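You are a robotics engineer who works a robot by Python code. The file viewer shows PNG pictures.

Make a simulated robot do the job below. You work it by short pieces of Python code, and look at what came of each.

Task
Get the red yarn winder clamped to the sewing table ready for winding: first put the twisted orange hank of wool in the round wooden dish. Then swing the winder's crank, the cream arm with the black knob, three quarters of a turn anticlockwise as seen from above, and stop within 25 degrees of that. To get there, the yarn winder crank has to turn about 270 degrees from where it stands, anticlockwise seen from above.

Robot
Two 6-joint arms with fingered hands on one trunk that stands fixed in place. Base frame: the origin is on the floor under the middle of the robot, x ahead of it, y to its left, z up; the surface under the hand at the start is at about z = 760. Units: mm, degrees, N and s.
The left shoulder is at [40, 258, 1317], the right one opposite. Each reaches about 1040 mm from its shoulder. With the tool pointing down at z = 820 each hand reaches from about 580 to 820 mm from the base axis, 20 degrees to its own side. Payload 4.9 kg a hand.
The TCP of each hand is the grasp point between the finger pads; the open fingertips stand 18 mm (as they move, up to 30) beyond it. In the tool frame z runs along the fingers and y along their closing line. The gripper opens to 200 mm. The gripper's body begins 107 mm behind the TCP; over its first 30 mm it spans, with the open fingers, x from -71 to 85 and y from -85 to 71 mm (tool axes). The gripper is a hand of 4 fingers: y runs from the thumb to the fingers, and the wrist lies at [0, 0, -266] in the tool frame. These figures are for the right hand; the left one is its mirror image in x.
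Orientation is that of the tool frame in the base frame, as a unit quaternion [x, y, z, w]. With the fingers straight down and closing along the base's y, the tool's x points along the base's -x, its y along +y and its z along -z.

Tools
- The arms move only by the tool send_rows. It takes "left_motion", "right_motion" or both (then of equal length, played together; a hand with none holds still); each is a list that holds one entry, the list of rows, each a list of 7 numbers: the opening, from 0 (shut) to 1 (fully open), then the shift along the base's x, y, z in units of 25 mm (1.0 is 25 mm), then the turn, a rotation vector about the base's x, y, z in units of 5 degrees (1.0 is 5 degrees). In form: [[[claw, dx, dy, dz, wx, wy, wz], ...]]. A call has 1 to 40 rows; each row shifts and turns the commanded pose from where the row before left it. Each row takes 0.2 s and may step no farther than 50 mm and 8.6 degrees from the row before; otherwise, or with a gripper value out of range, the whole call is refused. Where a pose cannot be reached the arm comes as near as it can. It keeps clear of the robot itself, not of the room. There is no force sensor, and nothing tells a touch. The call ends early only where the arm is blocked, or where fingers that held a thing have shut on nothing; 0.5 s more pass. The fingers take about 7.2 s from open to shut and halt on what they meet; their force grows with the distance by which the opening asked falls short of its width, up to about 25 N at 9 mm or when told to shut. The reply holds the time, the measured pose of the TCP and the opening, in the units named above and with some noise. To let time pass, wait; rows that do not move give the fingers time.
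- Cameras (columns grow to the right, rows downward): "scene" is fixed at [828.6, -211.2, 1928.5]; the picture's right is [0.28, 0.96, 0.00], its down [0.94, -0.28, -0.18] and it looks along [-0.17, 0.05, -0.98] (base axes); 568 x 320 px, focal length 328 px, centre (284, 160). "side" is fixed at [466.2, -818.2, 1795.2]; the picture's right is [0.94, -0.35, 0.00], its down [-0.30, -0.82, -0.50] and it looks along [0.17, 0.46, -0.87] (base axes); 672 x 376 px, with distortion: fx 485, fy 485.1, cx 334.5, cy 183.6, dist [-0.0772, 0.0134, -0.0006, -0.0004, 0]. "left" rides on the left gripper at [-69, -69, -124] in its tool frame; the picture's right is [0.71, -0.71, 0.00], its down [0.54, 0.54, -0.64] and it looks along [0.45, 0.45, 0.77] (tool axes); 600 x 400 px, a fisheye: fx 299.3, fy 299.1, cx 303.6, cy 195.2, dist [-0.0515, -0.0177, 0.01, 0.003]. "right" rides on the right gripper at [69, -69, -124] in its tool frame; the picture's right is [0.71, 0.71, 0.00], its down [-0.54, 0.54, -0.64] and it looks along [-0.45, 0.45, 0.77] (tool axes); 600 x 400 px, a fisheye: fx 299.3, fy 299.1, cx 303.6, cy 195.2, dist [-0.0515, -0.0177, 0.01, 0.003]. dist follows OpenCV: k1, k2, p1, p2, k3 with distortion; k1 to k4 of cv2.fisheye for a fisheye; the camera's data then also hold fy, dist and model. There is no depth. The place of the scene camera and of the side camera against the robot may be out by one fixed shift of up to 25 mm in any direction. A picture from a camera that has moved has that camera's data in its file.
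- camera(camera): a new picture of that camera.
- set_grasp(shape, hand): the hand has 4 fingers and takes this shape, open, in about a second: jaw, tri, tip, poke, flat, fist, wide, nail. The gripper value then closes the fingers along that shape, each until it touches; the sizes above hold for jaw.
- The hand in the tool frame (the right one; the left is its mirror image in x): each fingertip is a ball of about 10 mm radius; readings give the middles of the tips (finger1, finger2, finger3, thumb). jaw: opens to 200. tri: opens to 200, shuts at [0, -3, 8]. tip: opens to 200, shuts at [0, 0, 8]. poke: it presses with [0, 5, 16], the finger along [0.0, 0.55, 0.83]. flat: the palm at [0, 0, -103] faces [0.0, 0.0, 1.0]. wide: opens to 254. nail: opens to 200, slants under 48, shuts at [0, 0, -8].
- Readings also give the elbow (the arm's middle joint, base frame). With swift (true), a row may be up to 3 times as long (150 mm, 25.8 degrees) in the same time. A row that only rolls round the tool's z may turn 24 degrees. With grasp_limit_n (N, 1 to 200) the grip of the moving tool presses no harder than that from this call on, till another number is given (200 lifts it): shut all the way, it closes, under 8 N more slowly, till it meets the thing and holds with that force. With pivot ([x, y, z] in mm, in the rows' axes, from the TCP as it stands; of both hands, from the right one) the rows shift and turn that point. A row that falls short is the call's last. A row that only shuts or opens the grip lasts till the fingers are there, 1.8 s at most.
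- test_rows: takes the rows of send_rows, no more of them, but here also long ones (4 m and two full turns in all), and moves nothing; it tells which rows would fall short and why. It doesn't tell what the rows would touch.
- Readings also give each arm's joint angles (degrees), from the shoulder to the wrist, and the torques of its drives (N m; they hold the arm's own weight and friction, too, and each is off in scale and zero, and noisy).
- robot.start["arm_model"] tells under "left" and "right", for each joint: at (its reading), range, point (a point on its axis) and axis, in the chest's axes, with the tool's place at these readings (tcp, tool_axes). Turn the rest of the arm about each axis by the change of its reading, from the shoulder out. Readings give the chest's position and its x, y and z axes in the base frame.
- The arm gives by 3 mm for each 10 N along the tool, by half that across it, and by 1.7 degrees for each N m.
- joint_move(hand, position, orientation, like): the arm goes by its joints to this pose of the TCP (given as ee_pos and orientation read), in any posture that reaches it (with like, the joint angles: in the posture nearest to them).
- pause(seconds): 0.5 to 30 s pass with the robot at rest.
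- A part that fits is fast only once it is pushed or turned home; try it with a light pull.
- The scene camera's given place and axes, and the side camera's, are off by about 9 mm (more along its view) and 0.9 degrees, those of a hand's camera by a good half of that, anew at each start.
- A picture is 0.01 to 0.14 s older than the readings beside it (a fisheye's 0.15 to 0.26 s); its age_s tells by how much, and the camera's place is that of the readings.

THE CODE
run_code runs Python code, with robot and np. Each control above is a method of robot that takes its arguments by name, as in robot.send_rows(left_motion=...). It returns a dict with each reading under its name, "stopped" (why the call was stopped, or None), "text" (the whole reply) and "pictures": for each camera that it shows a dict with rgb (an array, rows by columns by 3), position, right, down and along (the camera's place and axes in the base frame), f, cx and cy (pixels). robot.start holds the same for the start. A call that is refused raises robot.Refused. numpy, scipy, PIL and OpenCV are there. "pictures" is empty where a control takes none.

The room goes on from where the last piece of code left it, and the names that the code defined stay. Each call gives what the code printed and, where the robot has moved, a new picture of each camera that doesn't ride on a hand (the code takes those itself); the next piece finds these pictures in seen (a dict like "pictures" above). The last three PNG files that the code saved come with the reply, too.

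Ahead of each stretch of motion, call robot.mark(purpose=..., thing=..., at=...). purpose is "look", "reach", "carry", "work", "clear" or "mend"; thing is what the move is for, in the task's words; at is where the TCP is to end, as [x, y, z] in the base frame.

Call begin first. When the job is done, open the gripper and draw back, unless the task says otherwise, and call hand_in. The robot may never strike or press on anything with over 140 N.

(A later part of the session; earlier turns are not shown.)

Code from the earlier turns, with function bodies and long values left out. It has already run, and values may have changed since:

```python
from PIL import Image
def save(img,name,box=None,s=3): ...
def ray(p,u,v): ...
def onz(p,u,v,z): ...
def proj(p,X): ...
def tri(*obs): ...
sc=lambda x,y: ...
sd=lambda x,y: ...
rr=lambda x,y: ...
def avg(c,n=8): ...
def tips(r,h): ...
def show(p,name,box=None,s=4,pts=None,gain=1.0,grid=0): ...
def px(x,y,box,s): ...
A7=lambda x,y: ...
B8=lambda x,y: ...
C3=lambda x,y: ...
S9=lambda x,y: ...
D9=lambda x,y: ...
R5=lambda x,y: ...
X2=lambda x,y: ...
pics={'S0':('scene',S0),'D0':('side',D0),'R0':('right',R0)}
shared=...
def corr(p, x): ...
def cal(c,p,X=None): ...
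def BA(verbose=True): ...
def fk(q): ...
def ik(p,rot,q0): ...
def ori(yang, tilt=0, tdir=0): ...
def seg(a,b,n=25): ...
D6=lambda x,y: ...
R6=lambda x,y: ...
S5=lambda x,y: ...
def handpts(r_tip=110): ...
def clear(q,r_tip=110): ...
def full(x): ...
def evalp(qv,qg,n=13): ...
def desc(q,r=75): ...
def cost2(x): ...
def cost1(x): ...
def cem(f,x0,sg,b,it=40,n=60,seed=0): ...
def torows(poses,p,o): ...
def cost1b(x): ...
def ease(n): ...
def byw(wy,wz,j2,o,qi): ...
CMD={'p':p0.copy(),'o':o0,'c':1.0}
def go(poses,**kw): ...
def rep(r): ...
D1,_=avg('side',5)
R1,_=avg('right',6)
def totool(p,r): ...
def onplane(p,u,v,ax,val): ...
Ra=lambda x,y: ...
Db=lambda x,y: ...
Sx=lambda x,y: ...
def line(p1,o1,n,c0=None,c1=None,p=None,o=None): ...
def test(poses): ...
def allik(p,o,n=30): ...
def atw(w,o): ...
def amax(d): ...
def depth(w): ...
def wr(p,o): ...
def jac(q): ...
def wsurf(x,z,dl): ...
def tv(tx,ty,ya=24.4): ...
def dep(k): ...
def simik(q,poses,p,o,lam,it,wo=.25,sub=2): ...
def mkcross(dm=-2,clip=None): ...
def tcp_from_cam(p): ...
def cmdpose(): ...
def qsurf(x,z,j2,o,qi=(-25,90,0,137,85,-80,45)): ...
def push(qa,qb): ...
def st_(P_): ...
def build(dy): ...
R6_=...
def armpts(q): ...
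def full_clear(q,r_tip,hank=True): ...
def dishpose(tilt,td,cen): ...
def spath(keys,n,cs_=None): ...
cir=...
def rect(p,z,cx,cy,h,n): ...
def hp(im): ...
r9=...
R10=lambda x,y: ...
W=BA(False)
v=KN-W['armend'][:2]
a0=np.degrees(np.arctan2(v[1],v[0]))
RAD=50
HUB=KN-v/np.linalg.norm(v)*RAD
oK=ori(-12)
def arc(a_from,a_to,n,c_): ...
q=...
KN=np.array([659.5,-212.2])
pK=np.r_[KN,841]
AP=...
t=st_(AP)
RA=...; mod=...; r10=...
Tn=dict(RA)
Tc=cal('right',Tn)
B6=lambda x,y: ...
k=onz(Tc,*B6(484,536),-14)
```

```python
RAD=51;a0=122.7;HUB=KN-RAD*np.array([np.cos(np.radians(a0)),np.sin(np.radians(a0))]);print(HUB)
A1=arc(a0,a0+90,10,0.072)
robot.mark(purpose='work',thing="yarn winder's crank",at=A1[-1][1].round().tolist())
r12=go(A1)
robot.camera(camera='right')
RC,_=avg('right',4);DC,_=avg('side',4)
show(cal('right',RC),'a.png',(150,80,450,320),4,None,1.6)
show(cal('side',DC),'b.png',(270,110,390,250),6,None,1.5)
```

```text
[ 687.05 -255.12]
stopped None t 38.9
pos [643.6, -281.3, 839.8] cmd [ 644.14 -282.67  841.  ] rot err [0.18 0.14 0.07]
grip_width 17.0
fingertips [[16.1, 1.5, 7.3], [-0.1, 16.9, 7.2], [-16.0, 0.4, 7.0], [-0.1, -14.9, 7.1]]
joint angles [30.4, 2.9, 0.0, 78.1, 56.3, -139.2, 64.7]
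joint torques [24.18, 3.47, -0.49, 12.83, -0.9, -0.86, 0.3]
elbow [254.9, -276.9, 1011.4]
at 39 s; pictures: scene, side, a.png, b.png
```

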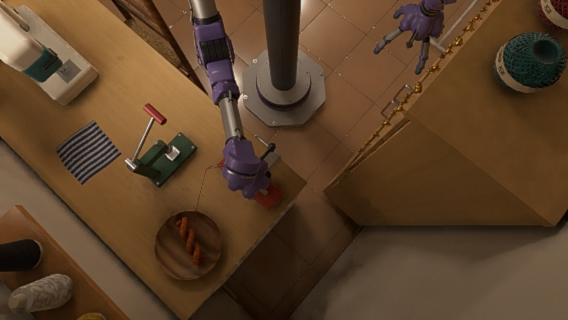

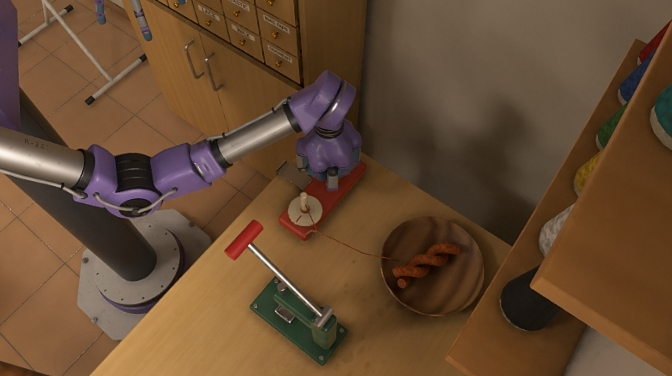

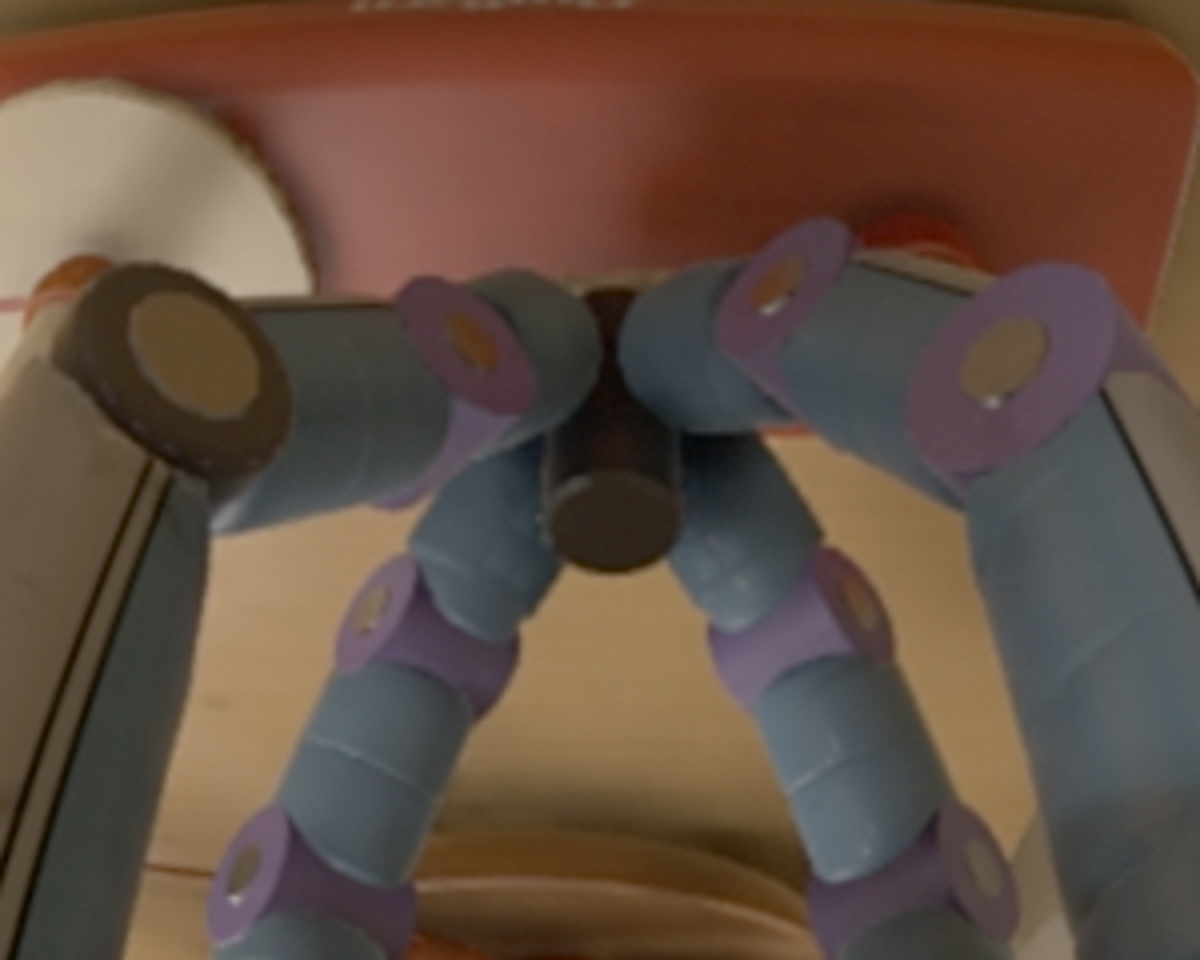

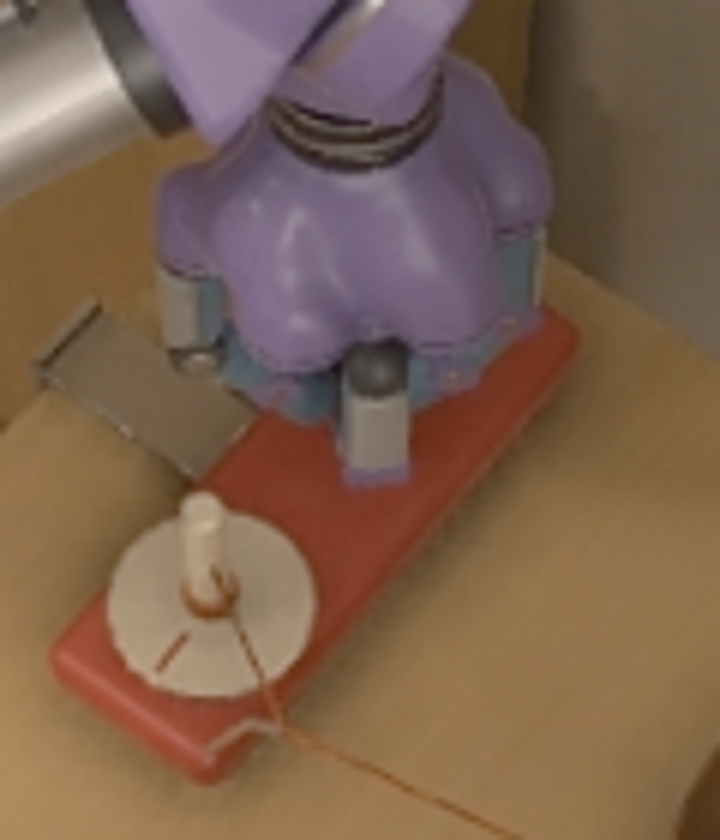

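```python
RAD=50.3;HUB=KN-RAD*np.array([np.cos(np.radians(a0)),np.sin(np.radians(a0))]);print(HUB)
A2=arc(a0+90,a0+270.5,18,0.072)
robot.mark(purpose='work',thing="yarn winder's crank",at=A2[-1][1].round().tolist())
r13=go(A2)
robot.camera(camera='right')
RD,_=avg('right',4);DD,_=avg('side',4)
show(cal('right',RD),'a.png',None,2,None,1.6)
show(cal('side',DD),'b.png',(270,110,410,250),6,None,1.5)
```

```text
[ 686.67 -254.53]
stopped None t 43.0
pos [730.0, -227.0, 840.6] cmd [ 728.76 -226.99  841.  ] rot err [ 0.07 -0.09  0.07]
grip_width 16.8
fingertips [[13.9, 0.1, 5.8], [1.6, 15.8, 6.1], [-19.0, -0.7, 7.6], [0.1, -13.9, 5.8]]
joint angles [46.1, -2.8, 0.0, 52.1, 39.8, -121.6, 55.5]
joint torques [29.49, -3.87, 0.11, 12.01, 0.84, -0.12, 0.53]
elbow [331.4, -237.8, 1081.6]
at 43 s; pictures: scene, side, a.png, b.png
```

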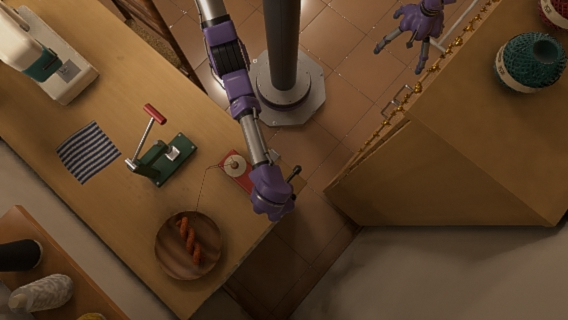

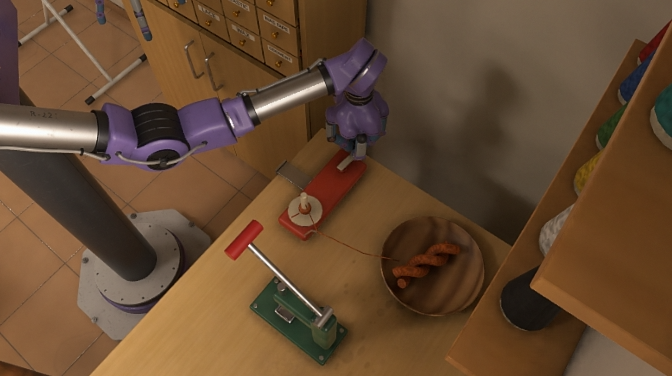

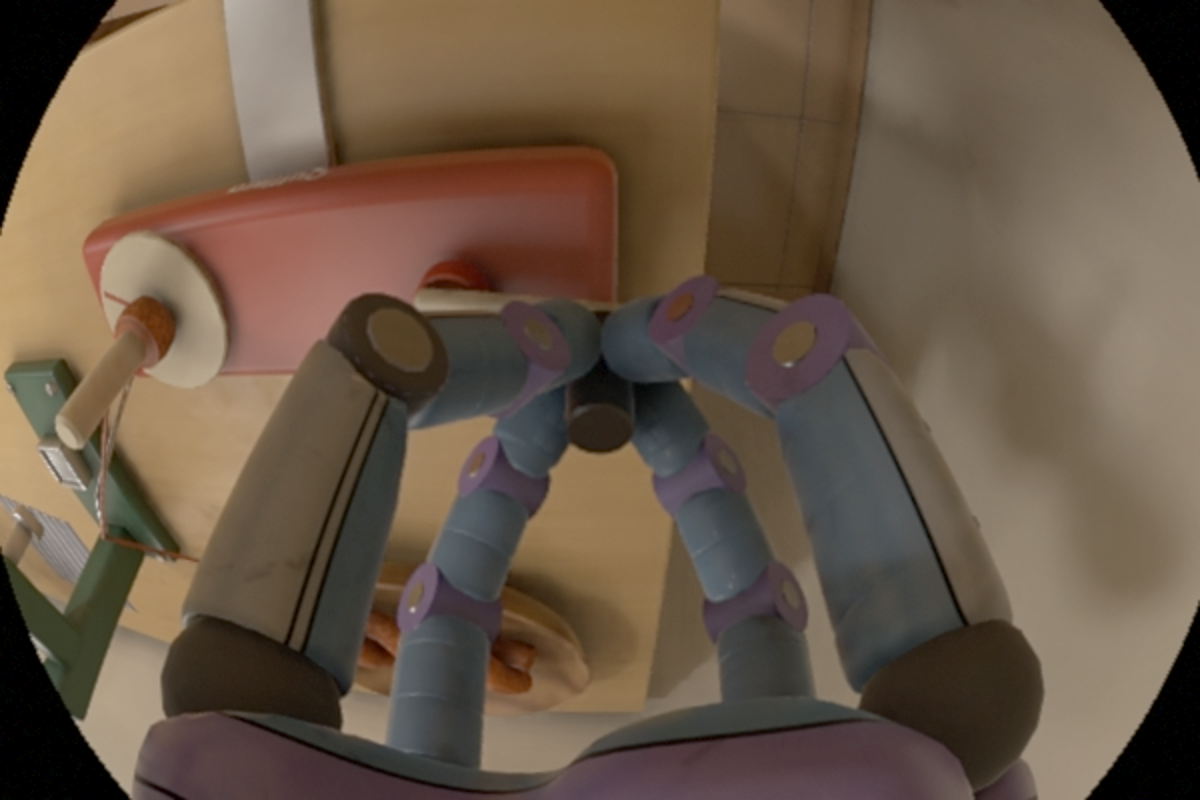

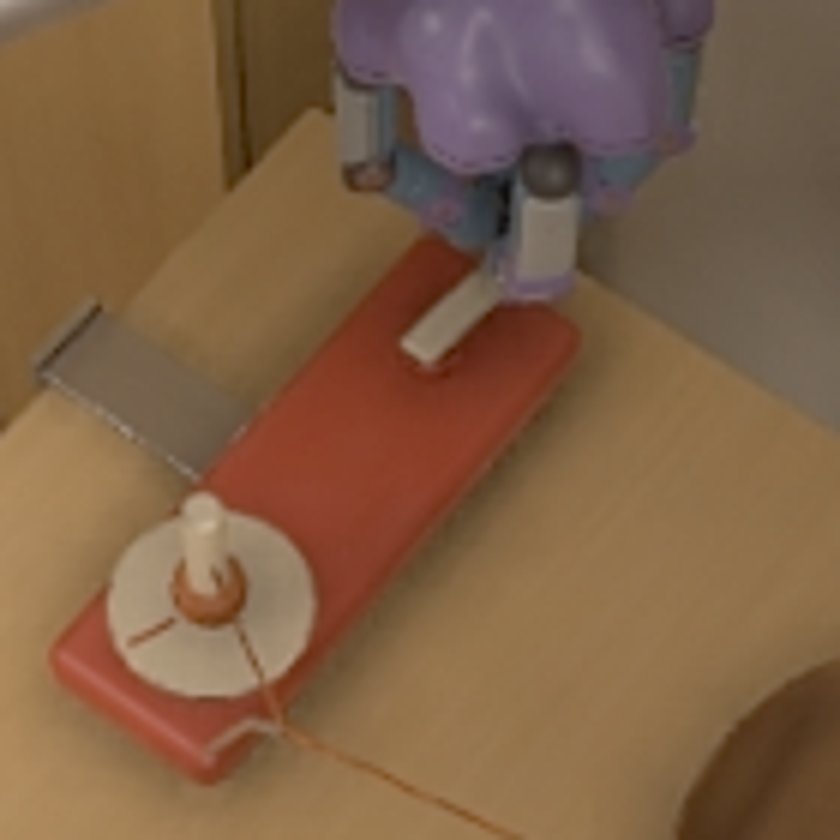

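```python
pE=CMD['p'].copy()
op=[(0.25,pE,oK)]
back=spath([(pE+[0,0,45],oK),(pE+[-12,-6,100],ori(-12,4,0)),(pE+[-45,-22,150],ori(-12,12,0))],10,lambda i,t:0.25+0.027*(i+1))
t=st_(op+back);print(t)
q=np.array(r13['right_joint angles'])
for c_,p,o in back:
    q,e=ik(p,o,q)
print(desc(q,62),full_clear(q,62,False))
if t=='every row is in reach':
    robot.mark(purpose='clear',thing="yarn winder's crank",at=back[-1][1].round().tolist())
    r14=go(op+back)
    robot.camera(camera='right')
    SE,_=avg('scene',5);DE,_=avg('side',5);RE,_=avg('right',5)
    show(cal('right',RE),'a.png',None,2,None,1.5)
    im=np.hstack([rect(cal('side',p),811,*HUB,90,450) for p in (D1,DE)]+[rect(cal('right',RE),811,*HUB,90,450)]);Image.fromarray((255*(im/255.)**.65).astype(np.uint8)).save('b.png')
    im=np.hstack([D1['rgb'][120:376,210:500],DE['rgb'][120:376,210:500]]);save(im,'c.png',None,2.4)
```

```text
every row is in reach
[ 684. -249.  991.] tilt 12 to -0 yaz -12 wr [ 629. -249. 1251.] el [ 291. -250. 1039.] cl [211. 203.] q [  37.   -1.    0.   90.   63. -153.   77.] {'hand_press': 211, 'arm_press': 157, 'hand_winder': 112, 'low': 961}
stopped None t 46.5
pos [683.7, -248.2, 990.2] cmd [ 683.76 -248.99  991.  ] rot err [-0.    0.33  0.  ]
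grip_width 103.6
fingertips [[61.2, 0.0, 8.7], [0.2, 60.5, 7.6], [-61.0, 0.1, 7.7], [-0.2, -60.3, 8.3]]
joint angles [37.1, -1.2, 0.0, 89.6, 63.7, -153.6, 76.9]
joint torques [26.22, -0.64, 0.01, 11.06, 0.05, -0.18, 0.29]
elbow [290.3, -247.7, 1038.8]
at 46 s; pictures: scene, side, a.png, b.png, c.png
```

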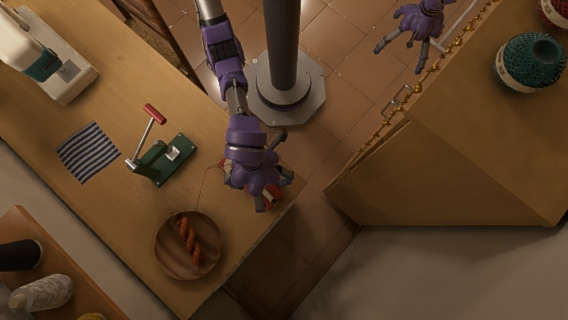

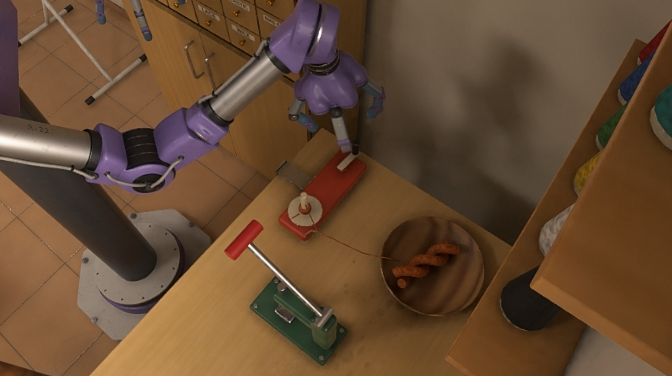

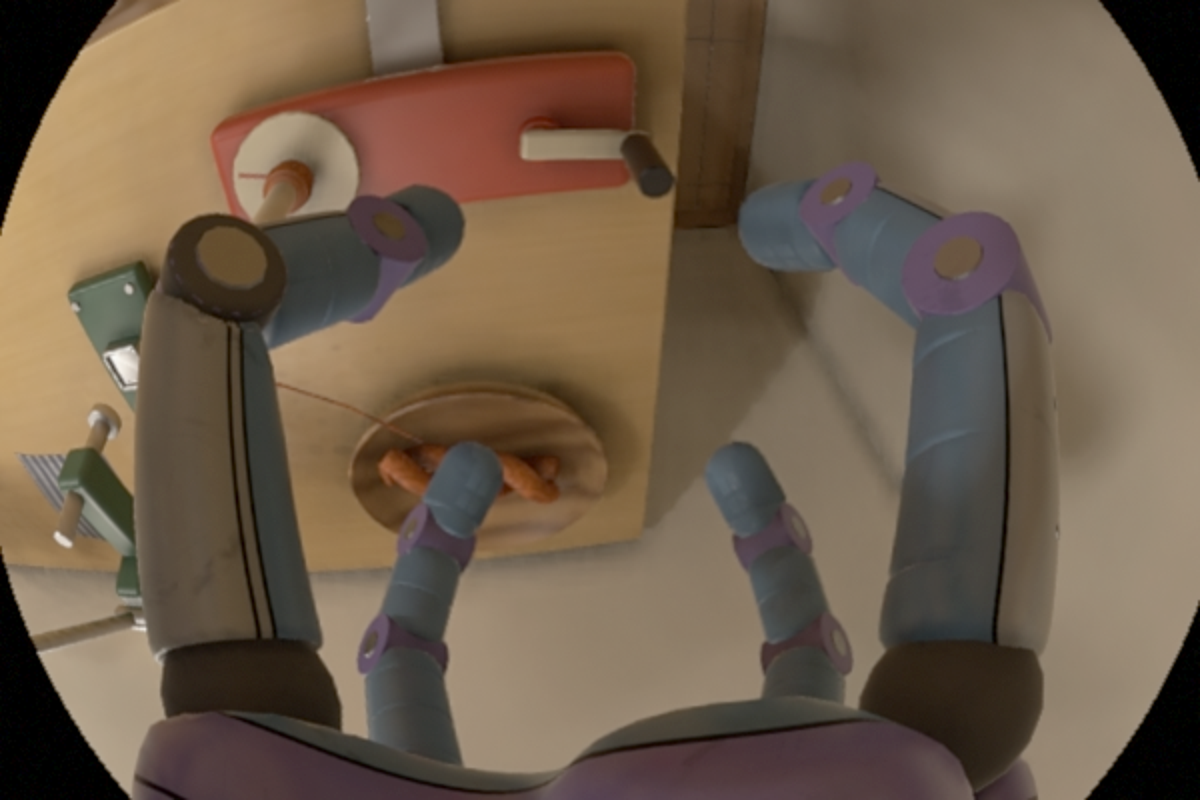

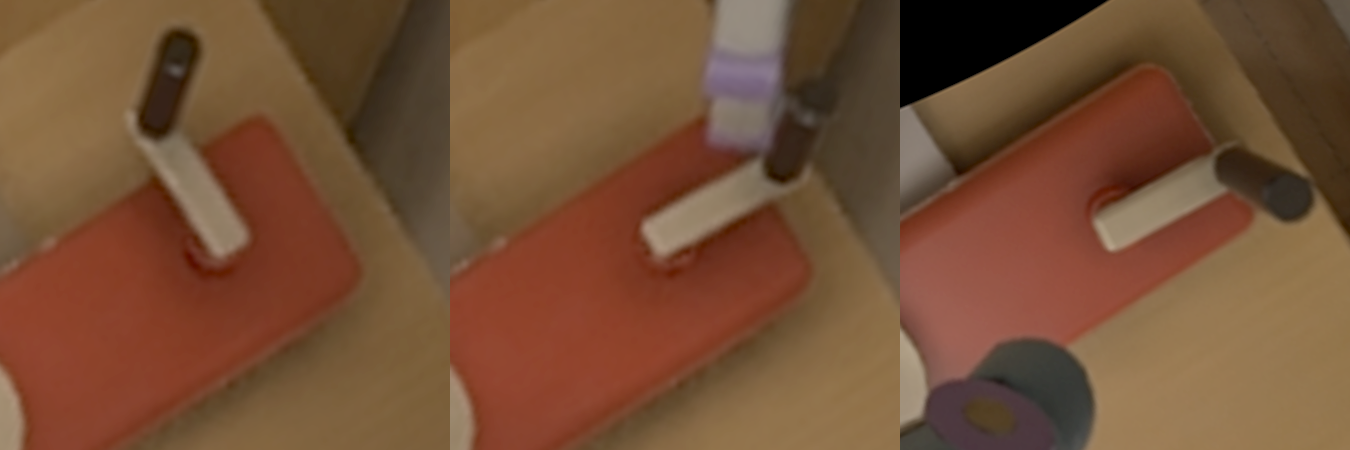

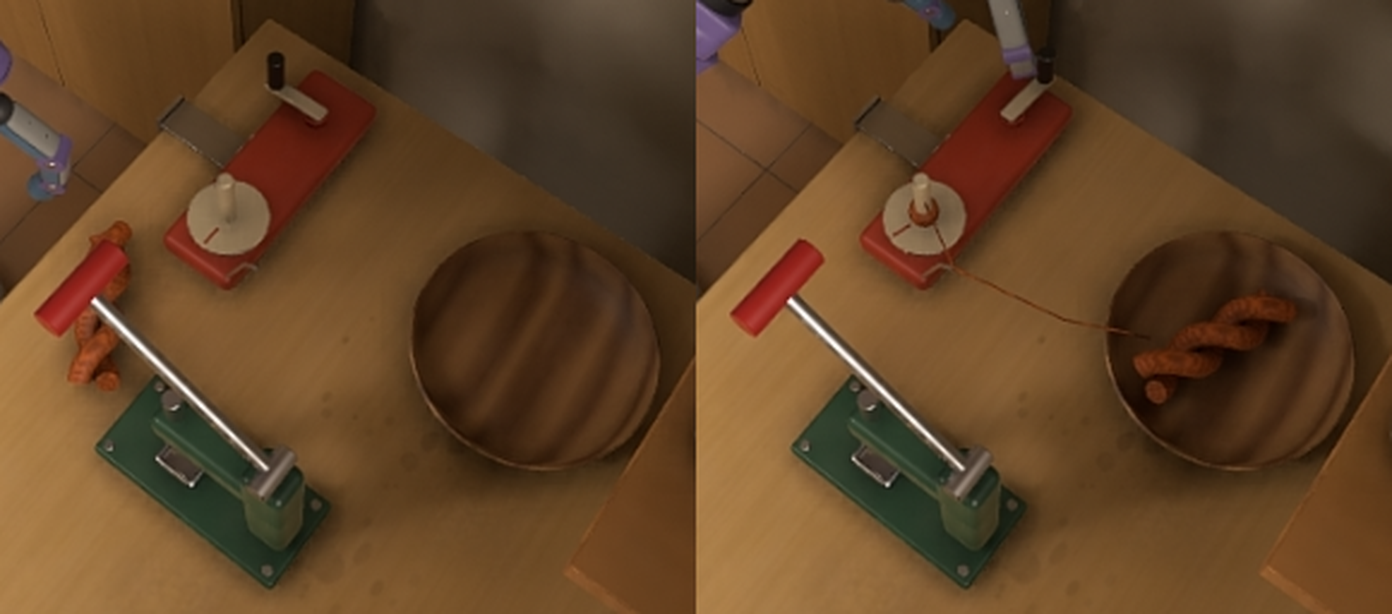

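Request:
hand_in()

```text
Handed in.
```

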